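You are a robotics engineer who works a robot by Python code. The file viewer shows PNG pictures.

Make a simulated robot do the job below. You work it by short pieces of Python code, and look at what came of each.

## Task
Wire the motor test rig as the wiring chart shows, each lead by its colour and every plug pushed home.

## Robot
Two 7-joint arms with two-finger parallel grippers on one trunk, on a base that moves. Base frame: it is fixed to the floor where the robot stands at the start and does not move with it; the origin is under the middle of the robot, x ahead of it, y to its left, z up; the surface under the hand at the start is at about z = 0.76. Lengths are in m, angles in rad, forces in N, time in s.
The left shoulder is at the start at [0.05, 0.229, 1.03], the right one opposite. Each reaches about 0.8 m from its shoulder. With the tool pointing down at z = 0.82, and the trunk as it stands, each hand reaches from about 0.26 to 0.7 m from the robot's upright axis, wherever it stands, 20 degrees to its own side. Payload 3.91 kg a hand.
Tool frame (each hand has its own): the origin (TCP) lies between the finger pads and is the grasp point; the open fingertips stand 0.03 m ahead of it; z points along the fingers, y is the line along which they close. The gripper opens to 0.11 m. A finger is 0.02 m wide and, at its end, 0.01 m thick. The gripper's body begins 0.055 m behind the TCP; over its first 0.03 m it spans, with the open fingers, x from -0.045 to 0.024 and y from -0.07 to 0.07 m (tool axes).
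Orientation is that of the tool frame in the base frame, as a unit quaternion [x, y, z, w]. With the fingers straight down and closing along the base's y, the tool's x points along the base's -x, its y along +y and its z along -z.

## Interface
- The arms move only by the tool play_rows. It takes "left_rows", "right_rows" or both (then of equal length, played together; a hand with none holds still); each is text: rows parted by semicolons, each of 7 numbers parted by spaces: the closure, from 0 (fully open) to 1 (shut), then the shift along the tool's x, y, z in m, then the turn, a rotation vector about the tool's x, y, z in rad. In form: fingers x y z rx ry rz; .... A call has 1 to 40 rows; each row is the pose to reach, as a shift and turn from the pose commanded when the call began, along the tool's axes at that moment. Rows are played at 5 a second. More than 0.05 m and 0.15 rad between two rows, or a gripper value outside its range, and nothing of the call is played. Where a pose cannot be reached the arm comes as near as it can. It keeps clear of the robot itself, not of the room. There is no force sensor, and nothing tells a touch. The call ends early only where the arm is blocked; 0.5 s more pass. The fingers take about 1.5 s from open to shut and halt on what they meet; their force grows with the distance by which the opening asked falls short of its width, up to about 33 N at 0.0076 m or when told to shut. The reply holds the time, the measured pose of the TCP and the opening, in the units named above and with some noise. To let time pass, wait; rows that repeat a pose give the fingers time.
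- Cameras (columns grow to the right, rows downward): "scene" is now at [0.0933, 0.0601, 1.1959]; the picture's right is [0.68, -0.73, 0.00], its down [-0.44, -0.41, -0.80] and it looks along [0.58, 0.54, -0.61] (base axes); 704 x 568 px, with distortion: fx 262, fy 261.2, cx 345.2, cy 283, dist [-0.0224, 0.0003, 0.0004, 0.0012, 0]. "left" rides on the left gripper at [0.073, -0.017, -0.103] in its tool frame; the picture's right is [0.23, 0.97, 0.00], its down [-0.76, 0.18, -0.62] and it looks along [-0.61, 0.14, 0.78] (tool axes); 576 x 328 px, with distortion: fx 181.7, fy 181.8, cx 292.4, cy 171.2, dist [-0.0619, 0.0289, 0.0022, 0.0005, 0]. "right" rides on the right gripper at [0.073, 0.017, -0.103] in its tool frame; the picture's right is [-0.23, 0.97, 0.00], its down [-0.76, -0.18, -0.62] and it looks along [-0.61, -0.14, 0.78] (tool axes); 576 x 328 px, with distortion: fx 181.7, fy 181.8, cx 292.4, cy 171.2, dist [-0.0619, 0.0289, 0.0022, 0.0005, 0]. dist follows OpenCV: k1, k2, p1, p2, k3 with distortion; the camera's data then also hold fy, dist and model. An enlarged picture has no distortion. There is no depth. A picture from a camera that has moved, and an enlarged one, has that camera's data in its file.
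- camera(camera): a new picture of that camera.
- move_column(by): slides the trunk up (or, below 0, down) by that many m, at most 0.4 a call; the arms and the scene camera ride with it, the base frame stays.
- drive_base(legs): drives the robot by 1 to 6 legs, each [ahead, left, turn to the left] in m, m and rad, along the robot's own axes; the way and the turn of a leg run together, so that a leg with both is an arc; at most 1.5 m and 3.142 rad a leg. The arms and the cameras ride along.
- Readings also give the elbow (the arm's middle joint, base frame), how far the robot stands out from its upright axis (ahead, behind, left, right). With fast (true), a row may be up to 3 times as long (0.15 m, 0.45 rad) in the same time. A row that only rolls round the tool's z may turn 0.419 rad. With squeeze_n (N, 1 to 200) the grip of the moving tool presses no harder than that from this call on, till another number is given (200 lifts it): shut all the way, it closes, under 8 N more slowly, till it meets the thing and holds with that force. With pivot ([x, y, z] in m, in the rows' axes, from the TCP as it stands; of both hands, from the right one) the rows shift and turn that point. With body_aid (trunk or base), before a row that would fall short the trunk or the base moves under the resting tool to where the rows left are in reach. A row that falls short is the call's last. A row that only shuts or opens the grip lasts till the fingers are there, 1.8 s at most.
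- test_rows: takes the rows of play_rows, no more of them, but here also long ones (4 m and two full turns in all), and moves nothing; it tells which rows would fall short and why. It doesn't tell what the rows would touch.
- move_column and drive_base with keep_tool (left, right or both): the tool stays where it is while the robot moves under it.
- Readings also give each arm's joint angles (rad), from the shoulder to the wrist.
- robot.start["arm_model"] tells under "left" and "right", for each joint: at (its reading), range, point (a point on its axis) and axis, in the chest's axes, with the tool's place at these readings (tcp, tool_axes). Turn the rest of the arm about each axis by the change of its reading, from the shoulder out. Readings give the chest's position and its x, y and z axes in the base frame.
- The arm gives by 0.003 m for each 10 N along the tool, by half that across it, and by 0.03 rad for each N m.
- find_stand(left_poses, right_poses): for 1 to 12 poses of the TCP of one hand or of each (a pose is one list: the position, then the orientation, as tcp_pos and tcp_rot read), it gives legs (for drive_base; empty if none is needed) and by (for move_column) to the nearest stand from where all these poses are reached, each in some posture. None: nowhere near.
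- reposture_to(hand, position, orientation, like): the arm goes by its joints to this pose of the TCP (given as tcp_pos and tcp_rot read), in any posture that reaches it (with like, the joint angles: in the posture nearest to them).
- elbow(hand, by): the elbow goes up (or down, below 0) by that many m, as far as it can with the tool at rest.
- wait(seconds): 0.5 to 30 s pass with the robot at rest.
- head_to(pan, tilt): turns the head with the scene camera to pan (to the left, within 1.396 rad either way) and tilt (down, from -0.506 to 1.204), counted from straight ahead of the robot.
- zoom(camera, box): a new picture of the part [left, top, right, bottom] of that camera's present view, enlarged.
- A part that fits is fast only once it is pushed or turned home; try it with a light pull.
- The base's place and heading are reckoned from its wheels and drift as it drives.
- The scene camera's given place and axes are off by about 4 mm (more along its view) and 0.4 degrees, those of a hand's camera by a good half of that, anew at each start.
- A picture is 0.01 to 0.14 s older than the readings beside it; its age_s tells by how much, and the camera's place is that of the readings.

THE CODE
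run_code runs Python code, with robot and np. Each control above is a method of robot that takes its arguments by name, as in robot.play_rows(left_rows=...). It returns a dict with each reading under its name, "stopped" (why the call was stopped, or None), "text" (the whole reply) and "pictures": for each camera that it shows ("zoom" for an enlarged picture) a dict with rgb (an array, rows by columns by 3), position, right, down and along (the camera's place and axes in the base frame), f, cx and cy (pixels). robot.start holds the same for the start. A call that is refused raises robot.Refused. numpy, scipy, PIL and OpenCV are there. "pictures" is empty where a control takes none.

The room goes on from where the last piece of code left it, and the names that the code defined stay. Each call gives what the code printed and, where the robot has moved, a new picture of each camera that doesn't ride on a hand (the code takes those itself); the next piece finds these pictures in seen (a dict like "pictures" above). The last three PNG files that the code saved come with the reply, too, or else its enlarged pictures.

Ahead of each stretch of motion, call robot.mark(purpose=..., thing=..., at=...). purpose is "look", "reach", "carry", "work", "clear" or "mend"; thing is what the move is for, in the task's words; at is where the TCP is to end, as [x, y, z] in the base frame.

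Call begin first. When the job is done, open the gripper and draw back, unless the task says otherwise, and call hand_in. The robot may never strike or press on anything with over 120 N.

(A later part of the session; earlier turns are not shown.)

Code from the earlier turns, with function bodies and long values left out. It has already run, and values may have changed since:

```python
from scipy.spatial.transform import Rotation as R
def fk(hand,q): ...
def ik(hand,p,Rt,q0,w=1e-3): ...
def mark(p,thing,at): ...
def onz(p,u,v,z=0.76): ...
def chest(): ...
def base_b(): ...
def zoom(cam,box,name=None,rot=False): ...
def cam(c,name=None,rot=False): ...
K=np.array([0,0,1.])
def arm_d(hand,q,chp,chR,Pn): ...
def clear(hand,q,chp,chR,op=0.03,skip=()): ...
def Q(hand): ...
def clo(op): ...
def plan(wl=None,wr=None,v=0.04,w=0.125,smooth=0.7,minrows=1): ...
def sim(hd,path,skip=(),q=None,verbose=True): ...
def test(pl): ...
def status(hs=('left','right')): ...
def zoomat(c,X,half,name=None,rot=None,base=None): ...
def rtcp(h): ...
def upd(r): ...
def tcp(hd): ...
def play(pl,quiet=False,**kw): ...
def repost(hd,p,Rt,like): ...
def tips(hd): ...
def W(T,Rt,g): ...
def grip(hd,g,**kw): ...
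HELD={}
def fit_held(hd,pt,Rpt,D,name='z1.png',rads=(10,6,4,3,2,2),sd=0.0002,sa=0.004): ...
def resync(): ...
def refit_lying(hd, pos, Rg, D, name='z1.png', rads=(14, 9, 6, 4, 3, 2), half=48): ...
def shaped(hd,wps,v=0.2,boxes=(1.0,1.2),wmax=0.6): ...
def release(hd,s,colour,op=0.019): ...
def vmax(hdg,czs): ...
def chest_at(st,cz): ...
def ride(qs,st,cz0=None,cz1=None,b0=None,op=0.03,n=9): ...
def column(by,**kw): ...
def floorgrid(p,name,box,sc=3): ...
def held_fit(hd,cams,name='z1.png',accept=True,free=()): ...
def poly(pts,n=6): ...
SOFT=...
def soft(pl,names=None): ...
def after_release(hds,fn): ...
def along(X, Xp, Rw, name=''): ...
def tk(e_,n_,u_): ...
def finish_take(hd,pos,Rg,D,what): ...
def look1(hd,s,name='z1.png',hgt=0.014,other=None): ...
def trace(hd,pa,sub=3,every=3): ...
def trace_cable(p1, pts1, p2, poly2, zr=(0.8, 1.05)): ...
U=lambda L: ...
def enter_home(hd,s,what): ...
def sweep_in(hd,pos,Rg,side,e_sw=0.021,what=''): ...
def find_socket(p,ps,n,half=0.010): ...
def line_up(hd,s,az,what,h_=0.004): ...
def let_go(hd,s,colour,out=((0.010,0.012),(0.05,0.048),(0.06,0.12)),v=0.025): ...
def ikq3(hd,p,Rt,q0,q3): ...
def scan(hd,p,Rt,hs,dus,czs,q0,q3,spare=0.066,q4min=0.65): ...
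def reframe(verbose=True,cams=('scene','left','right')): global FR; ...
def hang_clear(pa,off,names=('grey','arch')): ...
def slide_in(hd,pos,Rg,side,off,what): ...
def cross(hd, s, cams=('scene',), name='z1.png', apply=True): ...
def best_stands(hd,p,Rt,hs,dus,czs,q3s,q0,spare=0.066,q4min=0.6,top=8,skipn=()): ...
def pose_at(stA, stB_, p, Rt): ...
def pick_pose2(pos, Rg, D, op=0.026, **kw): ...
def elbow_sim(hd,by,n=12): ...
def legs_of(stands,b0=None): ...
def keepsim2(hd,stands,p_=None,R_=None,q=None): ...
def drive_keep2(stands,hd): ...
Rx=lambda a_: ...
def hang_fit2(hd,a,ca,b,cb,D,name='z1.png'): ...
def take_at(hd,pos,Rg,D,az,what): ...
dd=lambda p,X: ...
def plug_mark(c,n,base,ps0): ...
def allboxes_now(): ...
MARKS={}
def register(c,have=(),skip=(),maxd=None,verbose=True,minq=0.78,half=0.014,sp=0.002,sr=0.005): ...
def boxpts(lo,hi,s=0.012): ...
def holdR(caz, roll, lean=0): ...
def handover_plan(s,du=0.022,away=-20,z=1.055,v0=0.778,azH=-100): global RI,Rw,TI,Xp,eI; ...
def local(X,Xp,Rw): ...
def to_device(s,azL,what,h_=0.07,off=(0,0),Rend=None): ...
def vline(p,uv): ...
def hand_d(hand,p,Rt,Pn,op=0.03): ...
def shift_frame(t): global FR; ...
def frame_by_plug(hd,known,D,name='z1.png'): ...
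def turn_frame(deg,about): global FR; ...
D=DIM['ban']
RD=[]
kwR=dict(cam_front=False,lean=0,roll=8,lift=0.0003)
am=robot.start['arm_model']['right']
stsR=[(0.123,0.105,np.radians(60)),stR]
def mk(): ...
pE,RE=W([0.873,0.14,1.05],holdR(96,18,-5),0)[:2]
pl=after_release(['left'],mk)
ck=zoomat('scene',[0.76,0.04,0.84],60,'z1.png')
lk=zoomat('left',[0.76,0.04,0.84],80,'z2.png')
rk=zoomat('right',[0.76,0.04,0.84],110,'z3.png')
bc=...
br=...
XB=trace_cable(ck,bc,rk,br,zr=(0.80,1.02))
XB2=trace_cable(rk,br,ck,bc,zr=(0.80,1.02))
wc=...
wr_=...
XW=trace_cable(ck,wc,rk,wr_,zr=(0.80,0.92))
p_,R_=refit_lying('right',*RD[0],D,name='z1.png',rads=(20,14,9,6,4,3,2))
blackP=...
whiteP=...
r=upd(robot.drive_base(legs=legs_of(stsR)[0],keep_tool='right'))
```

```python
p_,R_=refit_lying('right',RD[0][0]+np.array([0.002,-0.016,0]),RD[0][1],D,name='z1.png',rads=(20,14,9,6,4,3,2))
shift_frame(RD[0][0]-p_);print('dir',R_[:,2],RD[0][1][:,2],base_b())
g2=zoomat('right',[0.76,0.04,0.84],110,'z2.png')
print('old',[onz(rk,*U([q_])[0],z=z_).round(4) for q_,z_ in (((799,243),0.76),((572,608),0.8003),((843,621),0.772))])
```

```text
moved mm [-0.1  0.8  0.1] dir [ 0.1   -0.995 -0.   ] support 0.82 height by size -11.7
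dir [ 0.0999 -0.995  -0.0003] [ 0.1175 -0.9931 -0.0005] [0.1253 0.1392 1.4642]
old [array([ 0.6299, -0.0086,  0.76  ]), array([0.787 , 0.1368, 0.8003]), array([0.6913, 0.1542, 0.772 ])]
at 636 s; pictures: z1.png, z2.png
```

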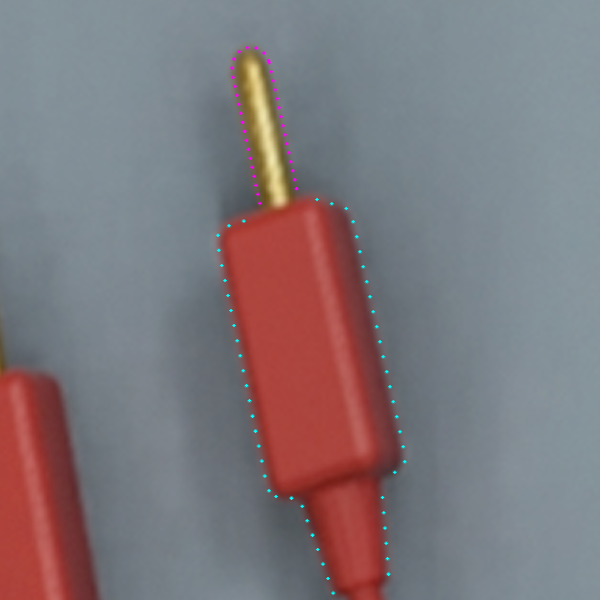

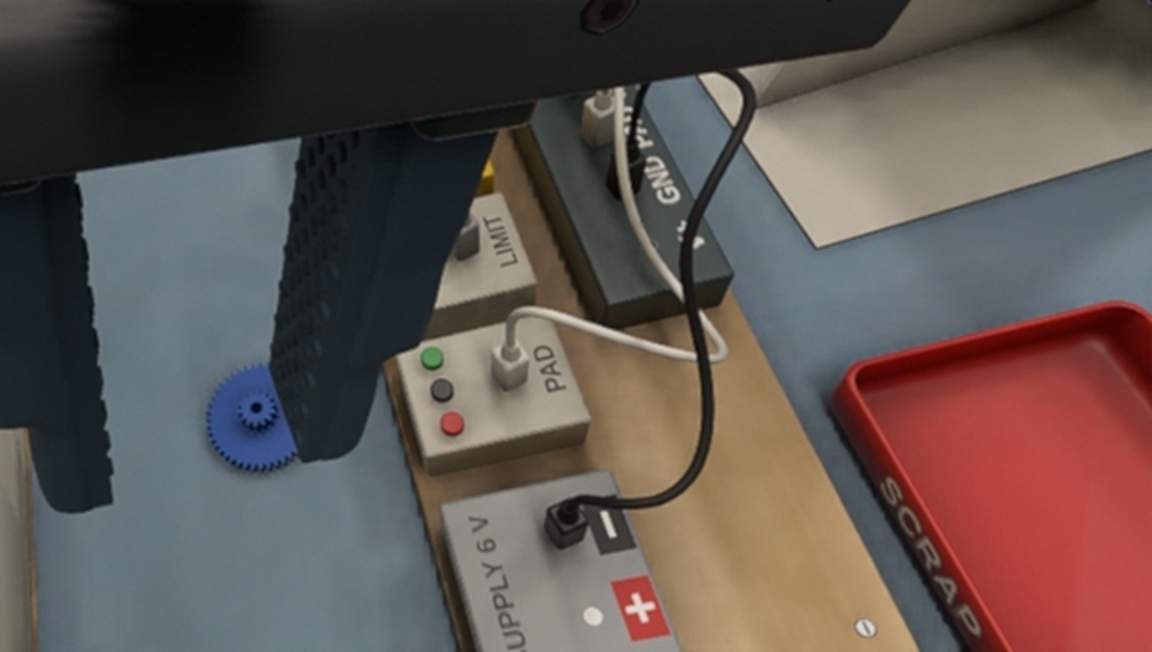

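```python
new=[onz(g2,*U([q_])[0],z=z_) for q_,z_ in (((817,247),0.76),((594,616),0.8003),((865,628),0.772))]
old=[onz(rk,*U([q_])[0],z=z_) for q_,z_ in (((799,243),0.76),((572,608),0.8003),((843,621),0.772))]
c0=RD[0][0];an=[np.degrees(np.arctan2(np.cross(a-c0,b-c0)[2],(a-c0)[:2]@(b-c0)[:2])) for a,b in zip(new,old)];print(np.round(new,4),an)
turn_frame(float(np.mean([an[0],an[2]])),c0);print(base_b(),tips('right'))
pos,Rg=frame_by_plug('right',RD[0],D,name=None)
T,Rt=pick_pose2(pos,Rg,D,op=0.024,**kwR);T=T-np.array([0.004,0,0]);dzc=0.185
chp,chR=chest();pH=T+K*(dzc+0.05)+np.array([-0.012,0,0])-0.03*Rt[:,2];q=Q('right')
for dzc in (0.185,0.2):
  pH=T+K*(dzc+0.05)+np.array([-0.012,0,0])-0.03*Rt[:,2]
  for q0 in ([0.9,1.8,-1.6,0.8,-0.9,1.1,-1.2],[0.6,1.8,-1.6,0.8,-0.6,1.0,-1.4]):
    q1,e=ik('right',chR.T@(pH-chp),chR.T@Rt,np.array(q0));chp2=chp-K*dzc;q2,e2=ik('right',chR.T@(T-0.03*Rt[:,2]-chp2),chR.T@Rt,q1)
    print(q1.round(2),round(e,4),(chR@fk('right',q1)[2][3]+chp).round(2),'low',q2.round(2),round(e2,4),clear('right',q2,chp2,chR,0.03,skip=('wall','spacer2','devices'))[:3],min(arm_d('right',q2,chp2,chR,SOFT['black']).values()))
    print('   way',min(clear('right',q+(q1-q)*s_,chp,chR,0.03)[0] for s_ in np.linspace(0,1,12)))
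print(vmax(base_b()[2],[1.065,1.09,1.15,1.2,1.27])-base_b()[0])
```

```text
[[ 0.6234 -0.002   0.76  ]
 [ 0.7827  0.1406  0.8003]
 [ 0.688   0.1596  0.772 ]] [np.float64(1.3289955639577165), np.float64(1.216057763831855), np.float64(1.0772256522251016)]
[0.1256 0.1214 1.4852] [0.8711 0.1347 1.0503]
moved mm [0.2 0.1 0.1] dir [ 0.122 -0.993 -0.   ] support 0.83 height by size -10.8
base [0.1254 0.1213 1.4852]
[ 0.89  1.92 -1.64  0.91 -0.95  1.05 -1.34] 0.0 [0.65 0.06 1.32] low [ 0.96  1.77 -1.87  0.73 -0.76  0.98 -1.46] 0.0 [(0.074, 'chart', 'upper'), (0.085, 'chart', 'elb'), (0.086, 'knobs', 'body')] 0.07511482625090862
   way (0.031, 'wall', 'body')
[ 0.57  1.91 -1.57  0.91 -0.67  0.97 -1.44] 0.0 [0.65 0.08 1.34] low [ 0.6   1.75 -1.71  0.73 -0.54  0.94 -1.53] 0.0 [(0.086, 'knobs', 'body'), (0.088, 'chart', 'upper'), (0.097, 'spacer1', 'cam')] 0.08658021533376145
   way (0.031, 'wall', 'body')
[ 0.88  1.94 -1.59  0.92 -0.97  1.08 -1.33] 0.0 [0.65 0.06 1.32] low [ 0.94  1.8  -1.8   0.76 -0.83  1.01 -1.43] 0.0 [(0.065, 'chart', 'upper'), (0.076, 'chart', 'elb'), (0.086, 'knobs', 'body')] 0.06812845102160578
   way (0.032, 'wall', 'body')
[ 0.55  1.94 -1.53  0.92 -0.68  0.99 -1.43] 0.0 [0.65 0.08 1.34] low [ 0.59  1.79 -1.66  0.76 -0.58  0.96 -1.51] 0.0 [(0.081, 'chart', 'upper'), (0.086, 'knobs', 'body'), (0.095, 'chart', 'elb')] 0.08163284789029757
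   way (0.032, 'wall', 'body')
0.06773639932435055
at 636 s; pictures: 3387_zoom.png
```

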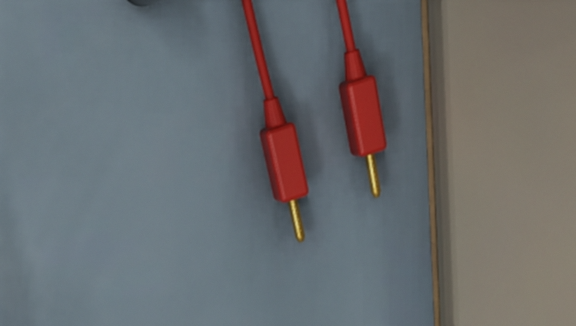

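```python
dzc=0.19;pH=T+K*(dzc+0.05)+np.array([-0.012,0,0])-0.03*Rt[:,2]
q1,e=ik('right',chR.T@(pH-chp),chR.T@Rt,np.array([0.6,1.8,-1.6,0.8,-0.6,1.0,-1.4]))
mark('reach','red lead, first plug',pH);repost('right',pH,Rt,q1);print((rtcp('right')[0]-pH).round(4));status(['right'])
pos,Rg=frame_by_plug('right',RD[0],D);g=cam('right','z2.png',True)
ride({'right':Q('right'),'left':Q('left')},base_b(),cz1=chest()[0][2]-dzc,op=0.03,n=2)
chp,chR=chest();print(clear('right',Q('right'),chp-K*dzc,chR,0.03,skip=('wall',))[:4])
```

```text
[-0.0004  0.0015 -0.0004]
right tips [0.9539 0.1411 1.0034] open 0.0298 q [ 0.58  1.92 -1.55  0.92 -0.7   0.98 -1.42] elbow [0.653 0.078 1.339] [(0.033, 'wall', 'body'), (0.053, 'wall', 'finger')]
t 638.4 chest [0.1277 0.1205 1.2644]
moved mm [ 1.7 -0.6  0.1] dir [ 0.125 -0.992 -0.001] support 0.88 height by size -3.4
base [0.1236 0.1219 1.4852]
right ride [((0.036, 2), ('wall', 'body')), ((0.056, 0), ('wall', 'finger')), ((0.056, 2), ('wall', 'wrist'))]
left ride [((0.596, 5), ('chart', 'upper')), ((0.649, 5), ('tray', 'upper')), ((0.673, 5), ('rods', 'finger'))]
legs spare 0.069
[(0.061, 'spacer2', 'finger'), (0.092, 'chart', 'upper'), (0.094, 'devices', 'finger'), (0.101, 'spacer2', 'body')]
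at 638 s; pictures: scene, z1.png, z2.png
```

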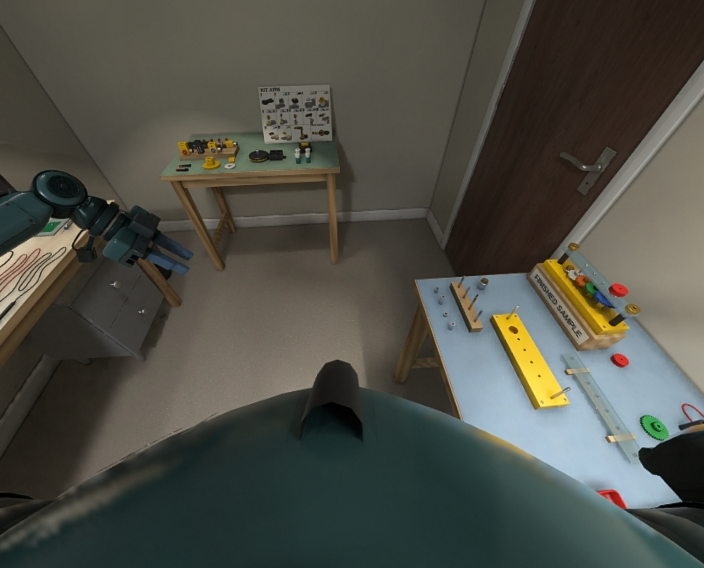

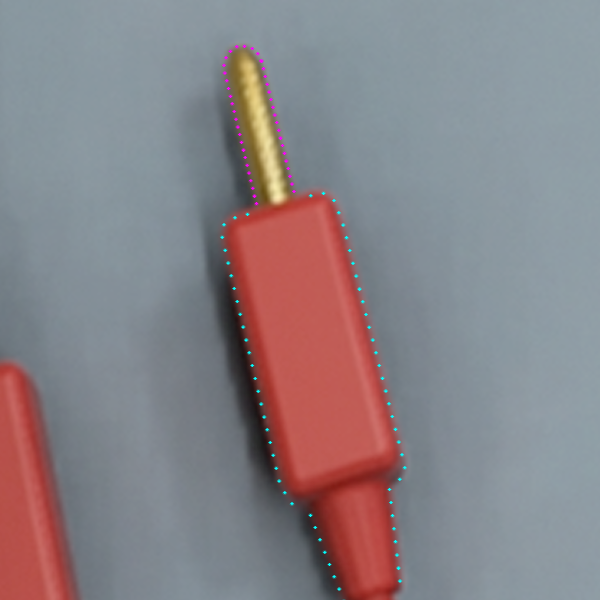

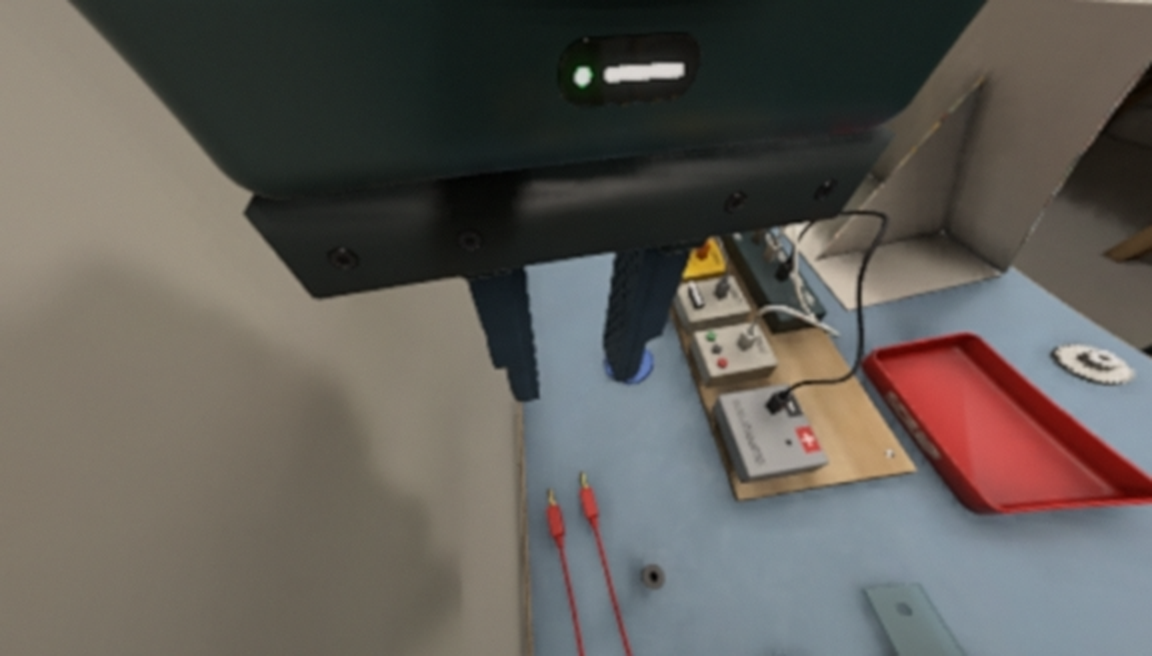

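```python
g=cam('scene');ft=[onz(g,*q_,z=0.0).round(2) for q_ in ((177,304),(135,358))];print(ft)
if max(f_[0] for f_ in ft)<-0.6:
    mark('reach','red lead, first plug',pH-K*dzc);column(-dzc);status(['right'])
    pos,Rg=refit_lying('right',pos,Rg,D,name='z1.png');g=cam('right','z2.png',True)
    T,Rt=pick_pose2(pos,Rg,D,op=0.024,**kwR);T=T-np.array([0.004,0,0]);print(T,tips('right'))
    pl=plan(wr=[W(T+[0,0,0.015],Rt,clo(0.028)),W(T,Rt,clo(0.028))],v=0.01);sim('right',pl['right']);test(pl)
```

```text
[array([-0.92,  1.35,  0.  ]), array([-1.03,  0.97,  0.  ])]
column None  chest [0.1266 0.1217 1.075 ]
right tips [0.9508 0.1415 0.814 ] open 0.0298 q [ 0.56  1.93 -1.55  0.92 -0.68  0.98 -1.42] elbow [0.652 0.078 1.15 ] [(0.033, 'wall', 'body'), (0.054, 'wall', 'finger')]
t 641.5 chest [0.1266 0.1217 1.075 ]
moved mm [-1.3  0.9  0.1] dir [ 0.172 -0.985 -0.001] support 0.44 height by size 1.2
[0.9647 0.142  0.7634] [0.9508 0.1415 0.814 ]
right 8 rows; ikerr 0.0000 q end [ 0.63  1.77 -1.71  0.74 -0.57  0.95 -1.57] elbow [0.664 0.1   1.106] [((0.02, 5), ('wall', 'body')), ((0.041, 5), ('wall', 'finger')), ((0.041, 6), ('wall', 'wrist')), ((0.055, 5), ('wall', 'cam'))]
test: every row is in reach
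at 642 s; pictures: scene, z1.png, z2.png
```

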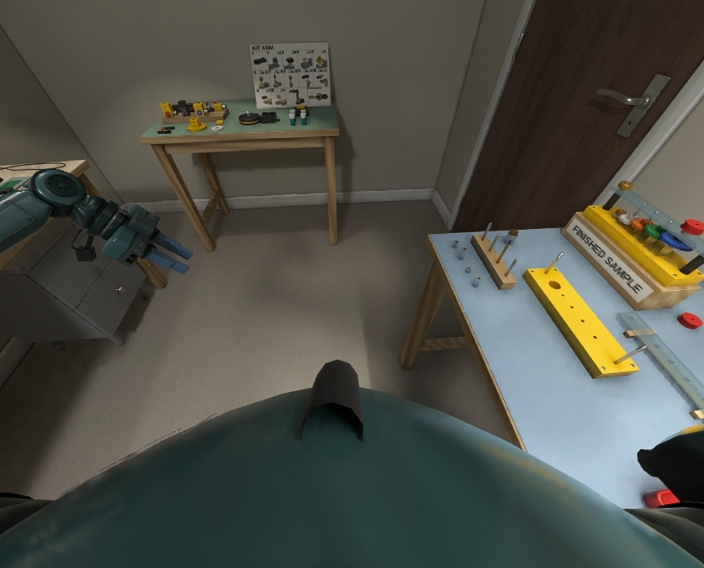

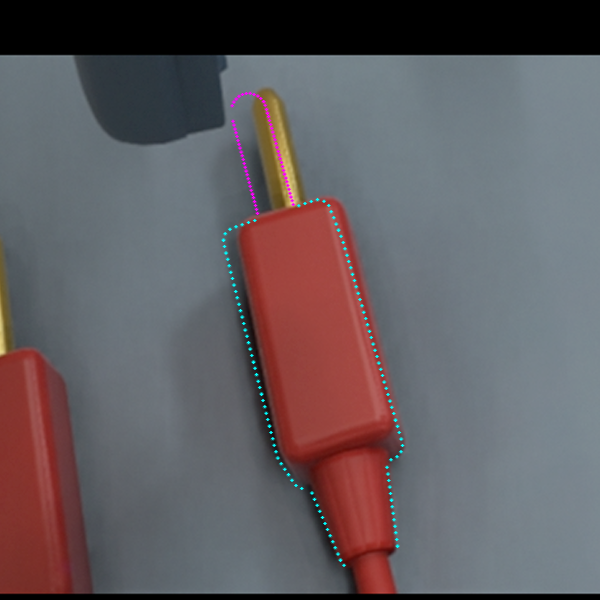

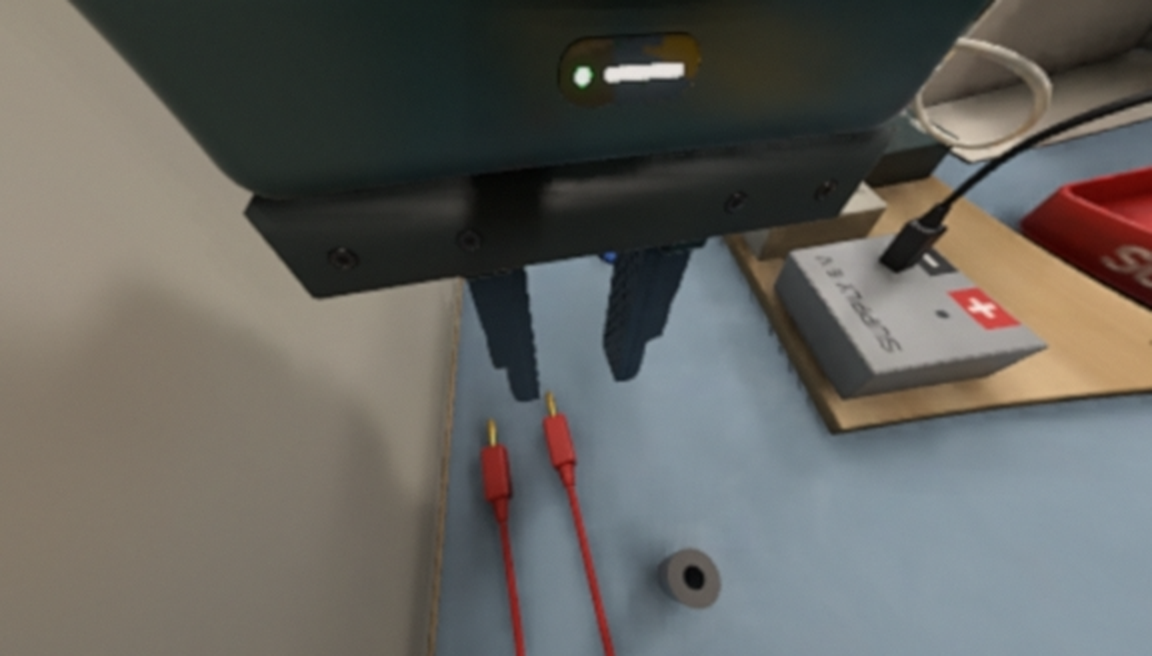

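```python
p0=pos+np.array([-0.0015,-0.0008,0])
pos,Rg=refit_lying('right',p0,RD[0][1],D,name='z1.png',rads=(6,4,3,2,2));print(pos,RD[0][0])
T,Rt=pick_pose2(pos,Rg,D,op=0.024,**kwR);T=T-np.array([0.004,0,0])+K*0.0003;print(T,tips('right'))
pl=plan(wr=[W(T+[0,0,0.016],Rt,clo(0.028)),W(T,Rt,clo(0.028))],v=0.01);sim('right',pl['right']);test(pl)
```

```text
moved mm [ 0.2  0.5 -0.1] dir [ 0.127 -0.992 -0.001] support 0.64 height by size -1.7
[0.9668 0.1426 0.7658] [0.9695 0.142  0.7658]
[0.9633 0.1417 0.7637] [0.9508 0.1415 0.814 ]
right 8 rows; ikerr 0.0000 q end [ 0.62  1.77 -1.7   0.76 -0.58  0.94 -1.51] elbow [0.663 0.099 1.109] [((0.023, 4), ('wall', 'body')), ((0.043, 5), ('wall', 'finger')), ((0.043, 5), ('wall', 'wrist')), ((0.052, 6), ('wall', 'cam'))]
test: every row is in reach
at 642 s; pictures: scene, z1.png
```

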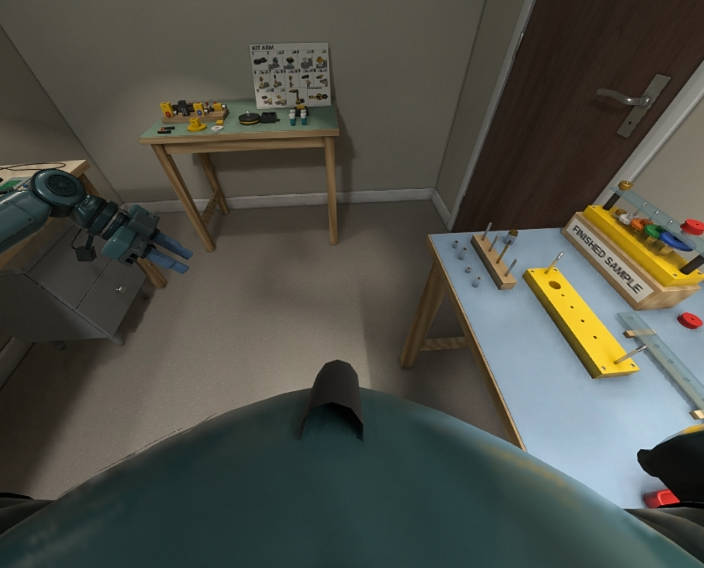

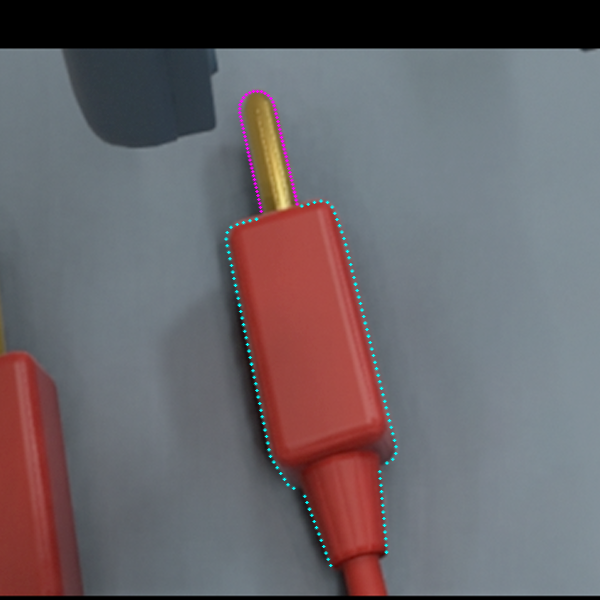

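```python
mark('reach','red lead, first plug',pl['right'][-1][0]);play(pl);status(['right'])
pos,Rg=refit_lying('right',pos,Rg,D,name='z1.png',rads=(10,6,4,3,2))
cp,cR=tcp('right');pt,Rpt=cR.T@(pos-cp),cR.T@Rg;print((pt*1000).round(1))
if abs(pt[1])<0.007 and pt[2]<0.030 and abs(pt[0])<0.003:
    grip('right',1.0);pt[1]=0;o=fit_held('right',pt,Rpt,D,'z2.png')
```

```text
right end err mm [ 1.7 -0.4  0. ] cam [ 1.1  0.6 -0.9] deg [-0.04 -0.23  0.16]
right tips [0.9633 0.1417 0.7637] open 0.0277 q [ 0.62  1.78 -1.69  0.75 -0.58  0.94 -1.51] elbow [0.663 0.1   1.107] [(0.022, 'wall', 'body'), (0.042, 'wall', 'finger')]
t 643.5 chest [0.1266 0.1217 1.075 ]
moved mm [-0.4  0.1  0.1] dir [ 0.127 -0.992 -0.003] support 0.75 height by size -0.1
[ 0.6  3.5 28.2]
right held: front [ 0.34  0.16 28.46] alpha -89.7 side -0.7 support 0.80 open 0.011
at 645 s; pictures: scene, z1.png, z2.png
```

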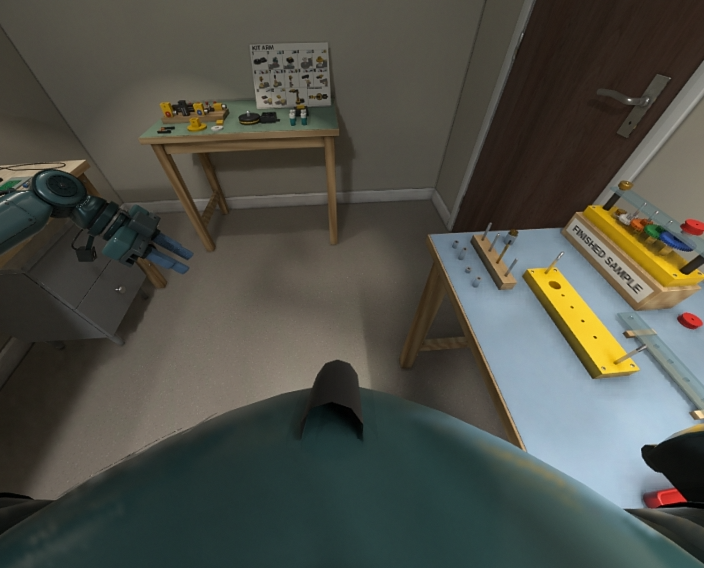

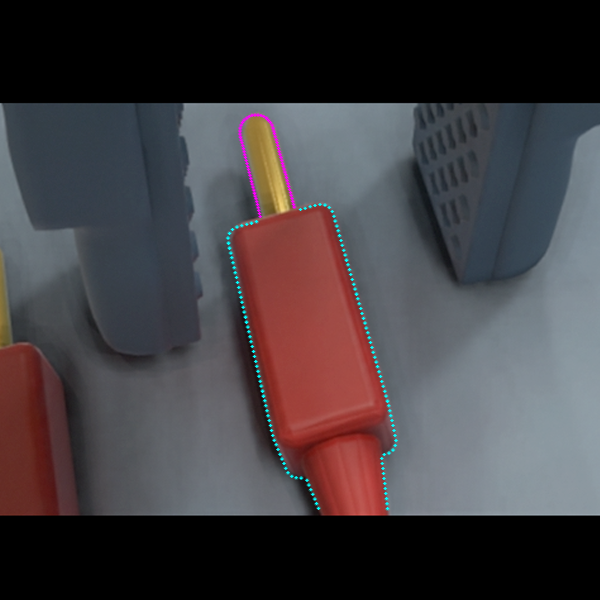

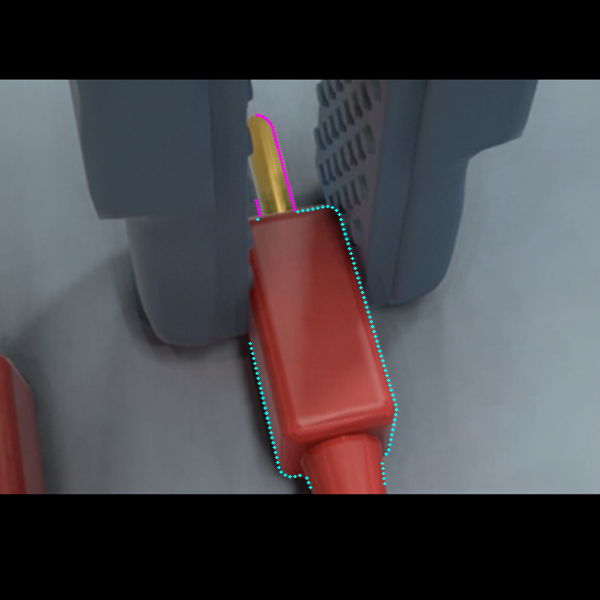

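```python
mark('carry','red lead',[0.96,0.14,0.98]);column(0.10);status(['right'])
g=cam('right','z1.png',True);c=zoom('scene',[600,290,704,400],'z2.png')
```

```text
column None  chest [0.1269 0.1212 1.1713]
right tips [0.9646 0.1418 0.8626] open 0.011 q [ 0.62  1.78 -1.69  0.75 -0.59  0.94 -1.51] elbow [0.665 0.097 1.205] [(0.021, 'wall', 'body'), (0.042, 'wall', 'wrist')]
t 646.6 chest [0.1269 0.1212 1.1713]
at 647 s; pictures: scene, z1.png, z2.png
```

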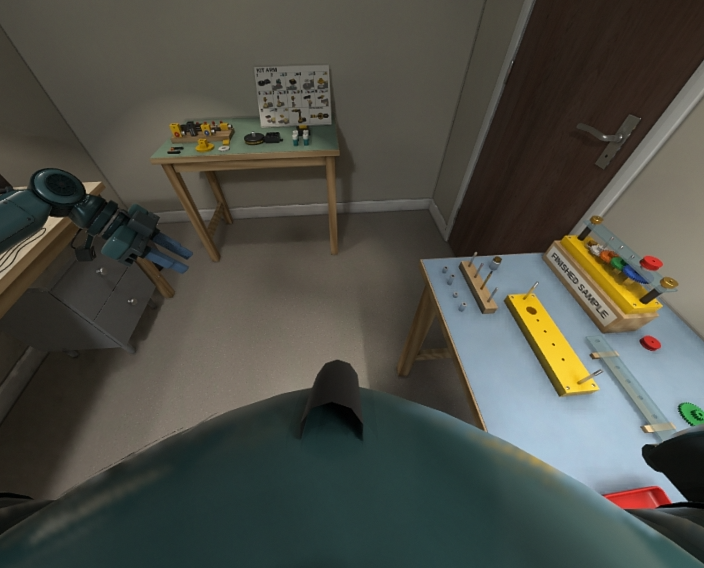

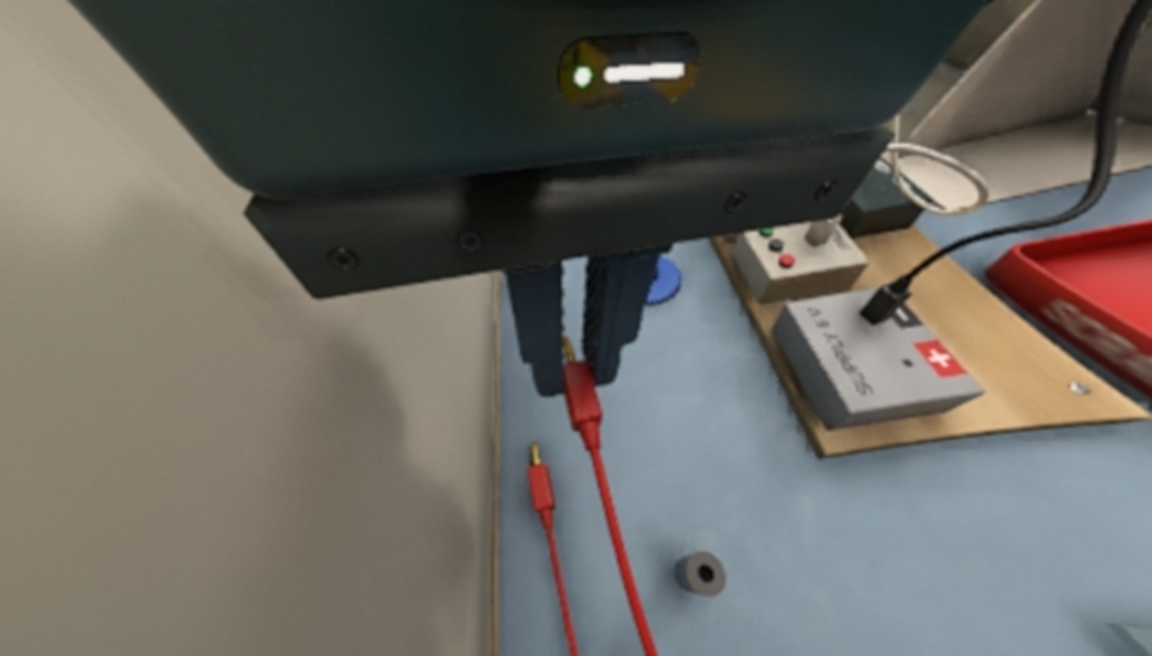

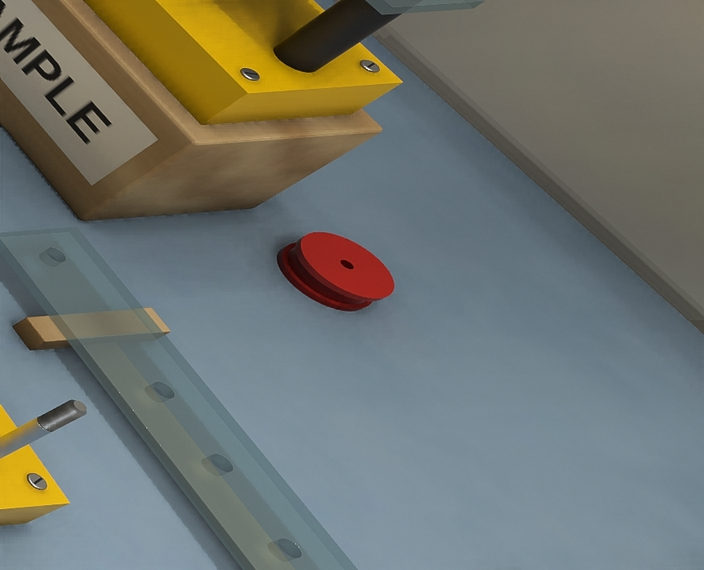

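```python
stL=(0.236,0.09,0.0);stsB=[(0.123,0.105,np.radians(60)),stL]
print([round(vmax(s_[2],[1.27])-s_[0],3) for s_ in legs_of(stsB)[1]])
chp,chR=chest();dz=1.266-chp[2];chp=chp+K*dz;T0=tips('right')+K*dz;R0=tcp('right')[1]
way=[(T0,R0),(np.array([0.975,0.115,1.04]),holdR(95,17,-3)),(np.array([0.978,0.08,1.13]),holdR(92,25,-10)),(np.array([0.965,0.08,1.21]),holdR(88,31,-17)),(np.array([0.89,0.13,1.26]),holdR(85,37,-22)),(np.array([0.80,0.18,1.28]),holdR(85,40,-25))]
for nw in (5,6):
  q=Q('right')
  for (a,Ra),(b,Rb) in zip(way[:nw-1],way[1:nw]):
    for s_ in np.linspace(0,1,5)[1:]:
        Ri=R.from_matrix([Ra,Rb]).mean(weights=[1-s_+1e-9,s_]).as_matrix();p_=a*(1-s_)+b*s_-0.03*Ri[:,2];q,e=ik('right',chR.T@(p_-chp),chR.T@Ri,q)
    print(b,q.round(2),round(e,4),clear('right',q,chp,chR,0.012)[0],(chR@fk('right',q)[2][3]+chp).round(2))
  for s_ in legs_of(stsB)[1]:
    cp2,cR2_=chest_at(s_,1.266);q,e=ik('right',cR2_.T@(p_-cp2),cR2_.T@Ri,q);print('   ',s_.round(3),q.round(2),round(e,4),clear('right',q,cp2,cR2_,0.012)[0],(cR2_@fk('right',q)[2][3]+cp2).round(2))
print(np.round(am['range'],2))
```

```text
[np.float64(0.069), np.float64(0.067), np.float64(0.066), np.float64(0.068), np.float64(0.071), np.float64(0.062), np.float64(0.061), np.float64(0.062), np.float64(0.064), np.float64(0.071)]
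[0.975 0.115 1.04 ] [ 0.62  2.04 -1.63  0.99 -0.61  0.82 -1.49] 0.0 (0.027, 'wall', 'body') [0.64 0.06 1.37]
[0.978 0.08  1.13 ] [ 0.73  2.27 -1.61  1.08 -0.57  0.82 -1.58] 0.0 (0.036, 'wall', 'body') [0.6  0.01 1.4 ]
[0.965 0.08  1.21 ] [ 0.74  2.45 -1.51  1.19 -0.54  0.81 -1.57] 0.0 (0.057, 'wall', 'finger') [ 0.56 -0.02  1.43]
[0.89 0.13 1.26] [ 1.4   2.54 -1.1   1.66 -1.51  1.19 -0.93] 0.0 (0.132, 'wall', 'finger') [ 0.53 -0.1   1.32]
    [0.124 0.119 1.398] [ 1.35  2.42 -1.07  1.68 -1.52  1.17 -0.87] 0.0 (0.132, 'wall', 'finger') [ 0.54 -0.12  1.32]
    [0.124 0.115 1.31 ] [ 1.29  2.3  -1.02  1.7  -1.55  1.17 -0.8 ] 0.0 (0.132, 'wall', 'finger') [ 0.55 -0.13  1.33]
    [0.124 0.112 1.222] [ 1.22  2.16 -0.95  1.7  -1.59  1.17 -0.74] 0.0 (0.132, 'wall', 'finger') [ 0.56 -0.14  1.33]
    [0.124 0.108 1.135] [ 1.16  2.   -0.85  1.69 -1.64  1.21 -0.69] 0.0 (0.132, 'wall', 'finger') [ 0.57 -0.15  1.32]
    [0.123 0.105 1.047] [ 1.12  1.81 -0.73  1.66 -1.74  1.29 -0.67] 0.0 (0.132, 'wall', 'finger') [ 0.59 -0.16  1.31]
    [0.146 0.112 0.838] [ 1.29  1.4  -0.73  1.66 -1.95  1.49 -0.63] 0.0 (0.132, 'wall', 'finger') [ 0.62 -0.15  1.26]
    [0.17  0.114 0.628] [ 1.41  1.05 -0.82  1.6  -2.05  1.55 -0.61] 0.0 (0.132, 'wall', 'finger') [ 0.64 -0.16  1.25]
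    [0.193 0.11  0.419] [ 1.48  0.73 -0.91  1.5  -2.1   1.53 -0.61] 0.0 (0.132, 'wall', 'finger') [ 0.63 -0.16  1.26]
    [0.216 0.102 0.209] [ 1.54  0.42 -0.98  1.35 -2.12  1.48 -0.63] 0.0 (0.132, 'wall', 'finger') [ 0.62 -0.16  1.27]
    [0.236 0.09  0.   ] [ 1.59  0.1  -1.03  1.14 -2.12  1.41 -0.68] 0.0 (0.132, 'wall', 'finger') [ 0.6  -0.15  1.28]
[0.975 0.115 1.04 ] [ 0.62  2.04 -1.63  0.99 -0.61  0.82 -1.49] 0.0 (0.027, 'wall', 'body') [0.64 0.06 1.37]
[0.978 0.08  1.13 ] [ 0.73  2.27 -1.61  1.08 -0.57  0.82 -1.58] 0.0 (0.036, 'wall', 'body') [0.6  0.01 1.4 ]
[0.965 0.08  1.21 ] [ 0.74  2.45 -1.51  1.19 -0.54  0.81 -1.57] 0.0 (0.057, 'wall', 'finger') [ 0.56 -0.02  1.43]
[0.89 0.13 1.26] [ 1.4   2.54 -1.1   1.66 -1.51  1.19 -0.93] 0.0 (0.132, 'wall', 'finger') [ 0.53 -0.1   1.32]
[0.8  0.18 1.28] [ 1.63  2.54 -0.97  2.05 -1.67  1.43 -0.67] 0.0 (0.187, 'chart', 'elb') [ 0.53 -0.11  1.26]
    [0.124 0.119 1.398] [ 1.59  2.41 -0.97  2.06 -1.68  1.41 -0.6 ] 0.0 (0.196, 'chart', 'elb') [ 0.54 -0.12  1.27]
    [0.124 0.115 1.31 ] [ 1.53  2.27 -0.96  2.06 -1.7   1.4  -0.53] 0.0 (0.203, 'chart', 'elb') [ 0.55 -0.14  1.28]
    [0.124 0.112 1.222] [ 1.48  2.12 -0.93  2.06 -1.74  1.4  -0.47] 0.0 (0.208, 'chart', 'elb') [ 0.56 -0.15  1.29]
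    [0.124 0.108 1.135] [ 1.44  1.95 -0.89  2.04 -1.78  1.42 -0.42] 0.0 (0.207, 'chart', 'upper') [ 0.58 -0.15  1.29]
    [0.123 0.105 1.047] [ 1.41  1.77 -0.85  2.   -1.84  1.47 -0.39] 0.0 (0.2, 'chart', 'upper') [ 0.59 -0.15  1.29]
    [0.146 0.112 0.838] [ 1.47  1.39 -0.88  1.98 -1.95  1.57 -0.34] 0.0 (0.186, 'chart', 'upper') [ 0.62 -0.15  1.27]
    [0.17  0.114 0.628] [ 1.53  1.05 -0.95  1.91 -2.02  1.6  -0.31] 0.0 (0.186, 'chart', 'upper') [ 0.64 -0.15  1.27]
    [0.193 0.11  0.419] [ 1.58  0.74 -1.03  1.81 -2.07  1.58 -0.3 ] 0.0 (0.192, 'chart', 'upper') [ 0.63 -0.16  1.28]
    [0.216 0.102 0.209] [ 1.62  0.43 -1.09  1.67 -2.09  1.53 -0.31] 0.0 (0.201, 'chart', 'upper') [ 0.62 -0.16  1.29]
    [0.236 0.09  0.   ] [ 1.65  0.13 -1.13  1.5  -2.09  1.45 -0.35] 0.0 (0.213, 'chart', 'upper') [ 0.6  -0.16  1.3 ]
[[-1.15  2.97]
 [-0.4   2.57]
 [-2.57  2.57]
 [ 0.03  2.51]
 [-2.86  2.86]
 [-2.01  2.01]
 [-3.    3.  ]]
at 647 s; pictures: none, as the robot has not moved
```

```python
mark('carry','red lead',[0.975,0.08,1.13]);column(0.097)
pa=shaped('right',[W([0.972,0.11,1.03],holdR(95,17,-3),1),W([0.976,0.075,1.10],holdR(93,23,-8),1)],v=0.12,boxes=(0.6,0.8))
pl={'right':pa};sim('right',pa);test(pl);play(pl);status(['right'])
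g=cam('right','z1.png',True);g2=zoomat('right',[0.97,0.18,0.78],80,'z2.png')
```

```text
column None  chest [0.1266 0.1223 1.2719]
right 14 rows; ikerr 0.0000 q end [ 0.75  2.21 -1.68  1.06 -0.57  0.79 -1.6 ] elbow [0.608 0.014 1.395] [((0.022, 0), ('wall', 'body')), ((0.044, 0), ('wall', 'wrist')), ((0.045, 11), ('wall', 'finger')), ((0.053, 0), ('wall', 'cam'))]
test: every row is in reach
right end err mm [ 1.5 -0.1  0.4] cam [-0.6 -0.2  0.4] deg [-0.1  -0.03  0.41]
right tips [0.976 0.075 1.1  ] open 0.0109 q [ 0.74  2.21 -1.68  1.05 -0.56  0.8  -1.61] elbow [0.61  0.018 1.395] [(0.033, 'wall', 'body'), (0.044, 'wall', 'finger')]
t 654.1 chest [0.1266 0.1222 1.2718]
at 654 s; pictures: scene, z1.png, z2.png
```

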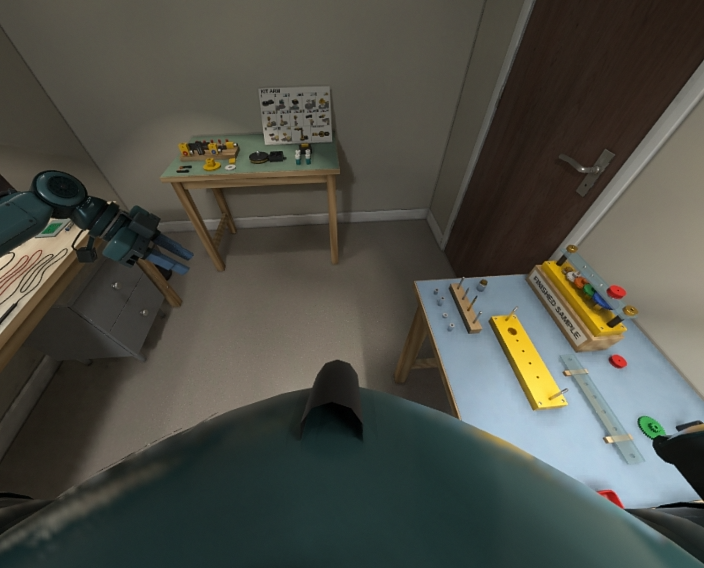

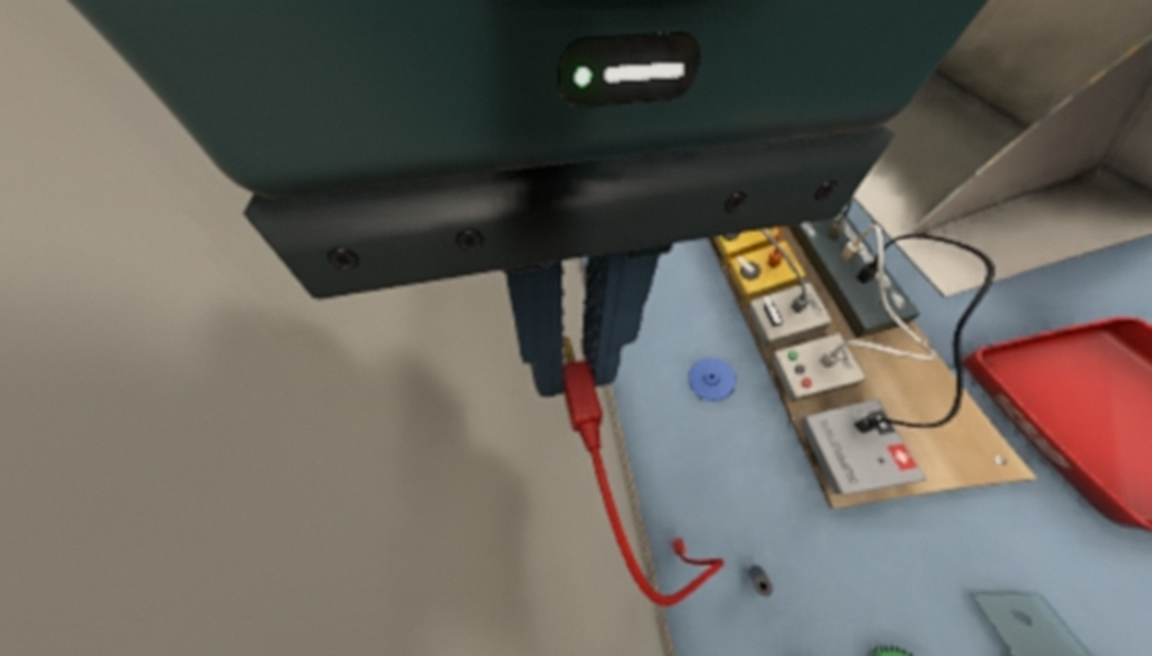

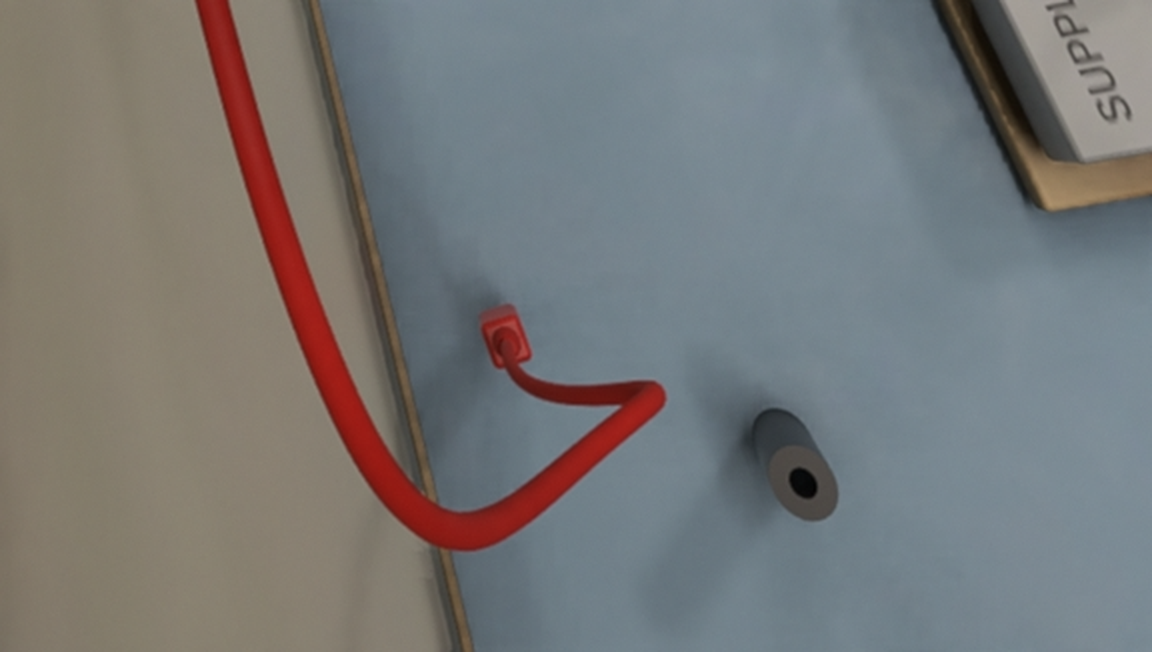

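```python
pa=shaped('right',[W([0.974,0.08,1.17],holdR(90,28,-13),1),W([0.96,0.115,1.23],holdR(87,33,-19),1),W([0.925,0.16,1.25],holdR(85,36,-22),1)],v=0.14,boxes=(1.0,1.2))
pl={'right':pa};qs=sim('right',pa);r=test(pl);trace('right',pa,every=4)
mark('carry','red lead',pa[-1][0]);play(pl);status(['right']);g=cam('right','z1.png',True)
q=keepsim2('right',stsB)
```

```text
right 19 rows; ikerr 0.0000 q end [ 0.94  2.54 -1.26  1.54 -1.1   0.79 -1.04] elbow [ 0.534 -0.055  1.421] [((0.034, 0), ('wall', 'body')), ((0.045, 0), ('wall', 'finger')), ((0.069, 0), ('wall', 'wrist')), ((0.074, 0), ('wall', 'cam'))]
test: every row is in reach
    [ 0.74  2.21 -1.68  1.06 -0.55  0.79 -1.6 ] 0.0
    [ 0.73  2.26 -1.65  1.1  -0.55  0.79 -1.59] 0.0
    [ 0.68  2.42 -1.52  1.26 -0.53  0.73 -1.53] 0.0
    [ 0.83  2.54 -1.33  1.47 -0.9   0.74 -1.19] 0.0
    [ 0.94  2.54 -1.26  1.54 -1.1   0.79 -1.04] 0.0
    [ 0.94  2.54 -1.26  1.54 -1.1   0.79 -1.04] 0.0
  max joint step 0.24
right end err mm [ 1.  -0.7  0.8] cam [ 0.3 -1.8  1.6] deg [-0.16  0.22  0.19]
right tips [0.925 0.16  1.25 ] open 0.0109 q [ 0.81  2.56 -1.3   1.52 -0.92  0.72 -1.13] elbow [ 0.53  -0.039  1.446] [(0.095, 'wall', 'finger'), (0.114, 'wall', 'body')]
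t 658.3 chest [0.1277 0.1213 1.2716]
[0.124 0.119 1.398] [ 0.71  2.49 -1.19  1.55 -0.93  0.68 -1.07] 0.0 (0.09, 'wall', 'finger') (0.656, 'rods', 'finger') 0.069
[0.124 0.115 1.31 ] [ 0.59  2.42 -1.05  1.56 -0.94  0.66 -1.  ] 0.0 (0.09, 'wall', 'finger') (0.608, 'rods', 'finger') 0.067
[0.124 0.112 1.222] [ 0.45  2.36 -0.89  1.55 -0.96  0.64 -0.94] 0.0 (0.09, 'wall', 'finger') (0.558, 'rods', 'finger') 0.066
[0.124 0.108 1.135] [ 0.27  2.31 -0.7   1.53 -0.97  0.63 -0.89] 0.0 (0.09, 'wall', 'finger') (0.508, 'rods', 'finger') 0.068
[0.123 0.105 1.047] [ 0.07  2.29 -0.49  1.49 -0.96  0.63 -0.86] 0.0 (0.09, 'wall', 'finger') (0.459, 'rods', 'finger') 0.071
[0.146 0.112 0.838] [-0.27  2.41 -0.14  1.48 -0.87  0.57 -0.82] 0.0 (0.09, 'wall', 'finger') (0.326, 'rods', 'finger') 0.062
[0.17  0.114 0.628] [-0.54  2.54  0.21  1.41 -0.89  0.59 -0.75] 0.0 (0.09, 'wall', 'finger') (0.221, 'rods', 'finger') 0.061
[0.193 0.11  0.419] [-0.92  2.54  0.93  1.28 -1.35  0.86 -0.57] 0.0 (0.09, 'wall', 'finger') (0.182, 'rods', 'finger') 0.062
[0.216 0.102 0.209] [-1.12  2.54  1.27  1.46 -1.61  0.8  -0.47] 0.059 (0.118, 'wall', 'finger') (0.182, 'post2', 'finger') 0.064
[0.236 0.09  0.   ] [-1.12  2.54  1.29  1.66 -1.66  0.58 -0.43] 0.1437 (0.165, 'wall', 'finger') (0.135, 'sample', 'finger') 0.071
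at 660 s; pictures: scene, z1.png
```

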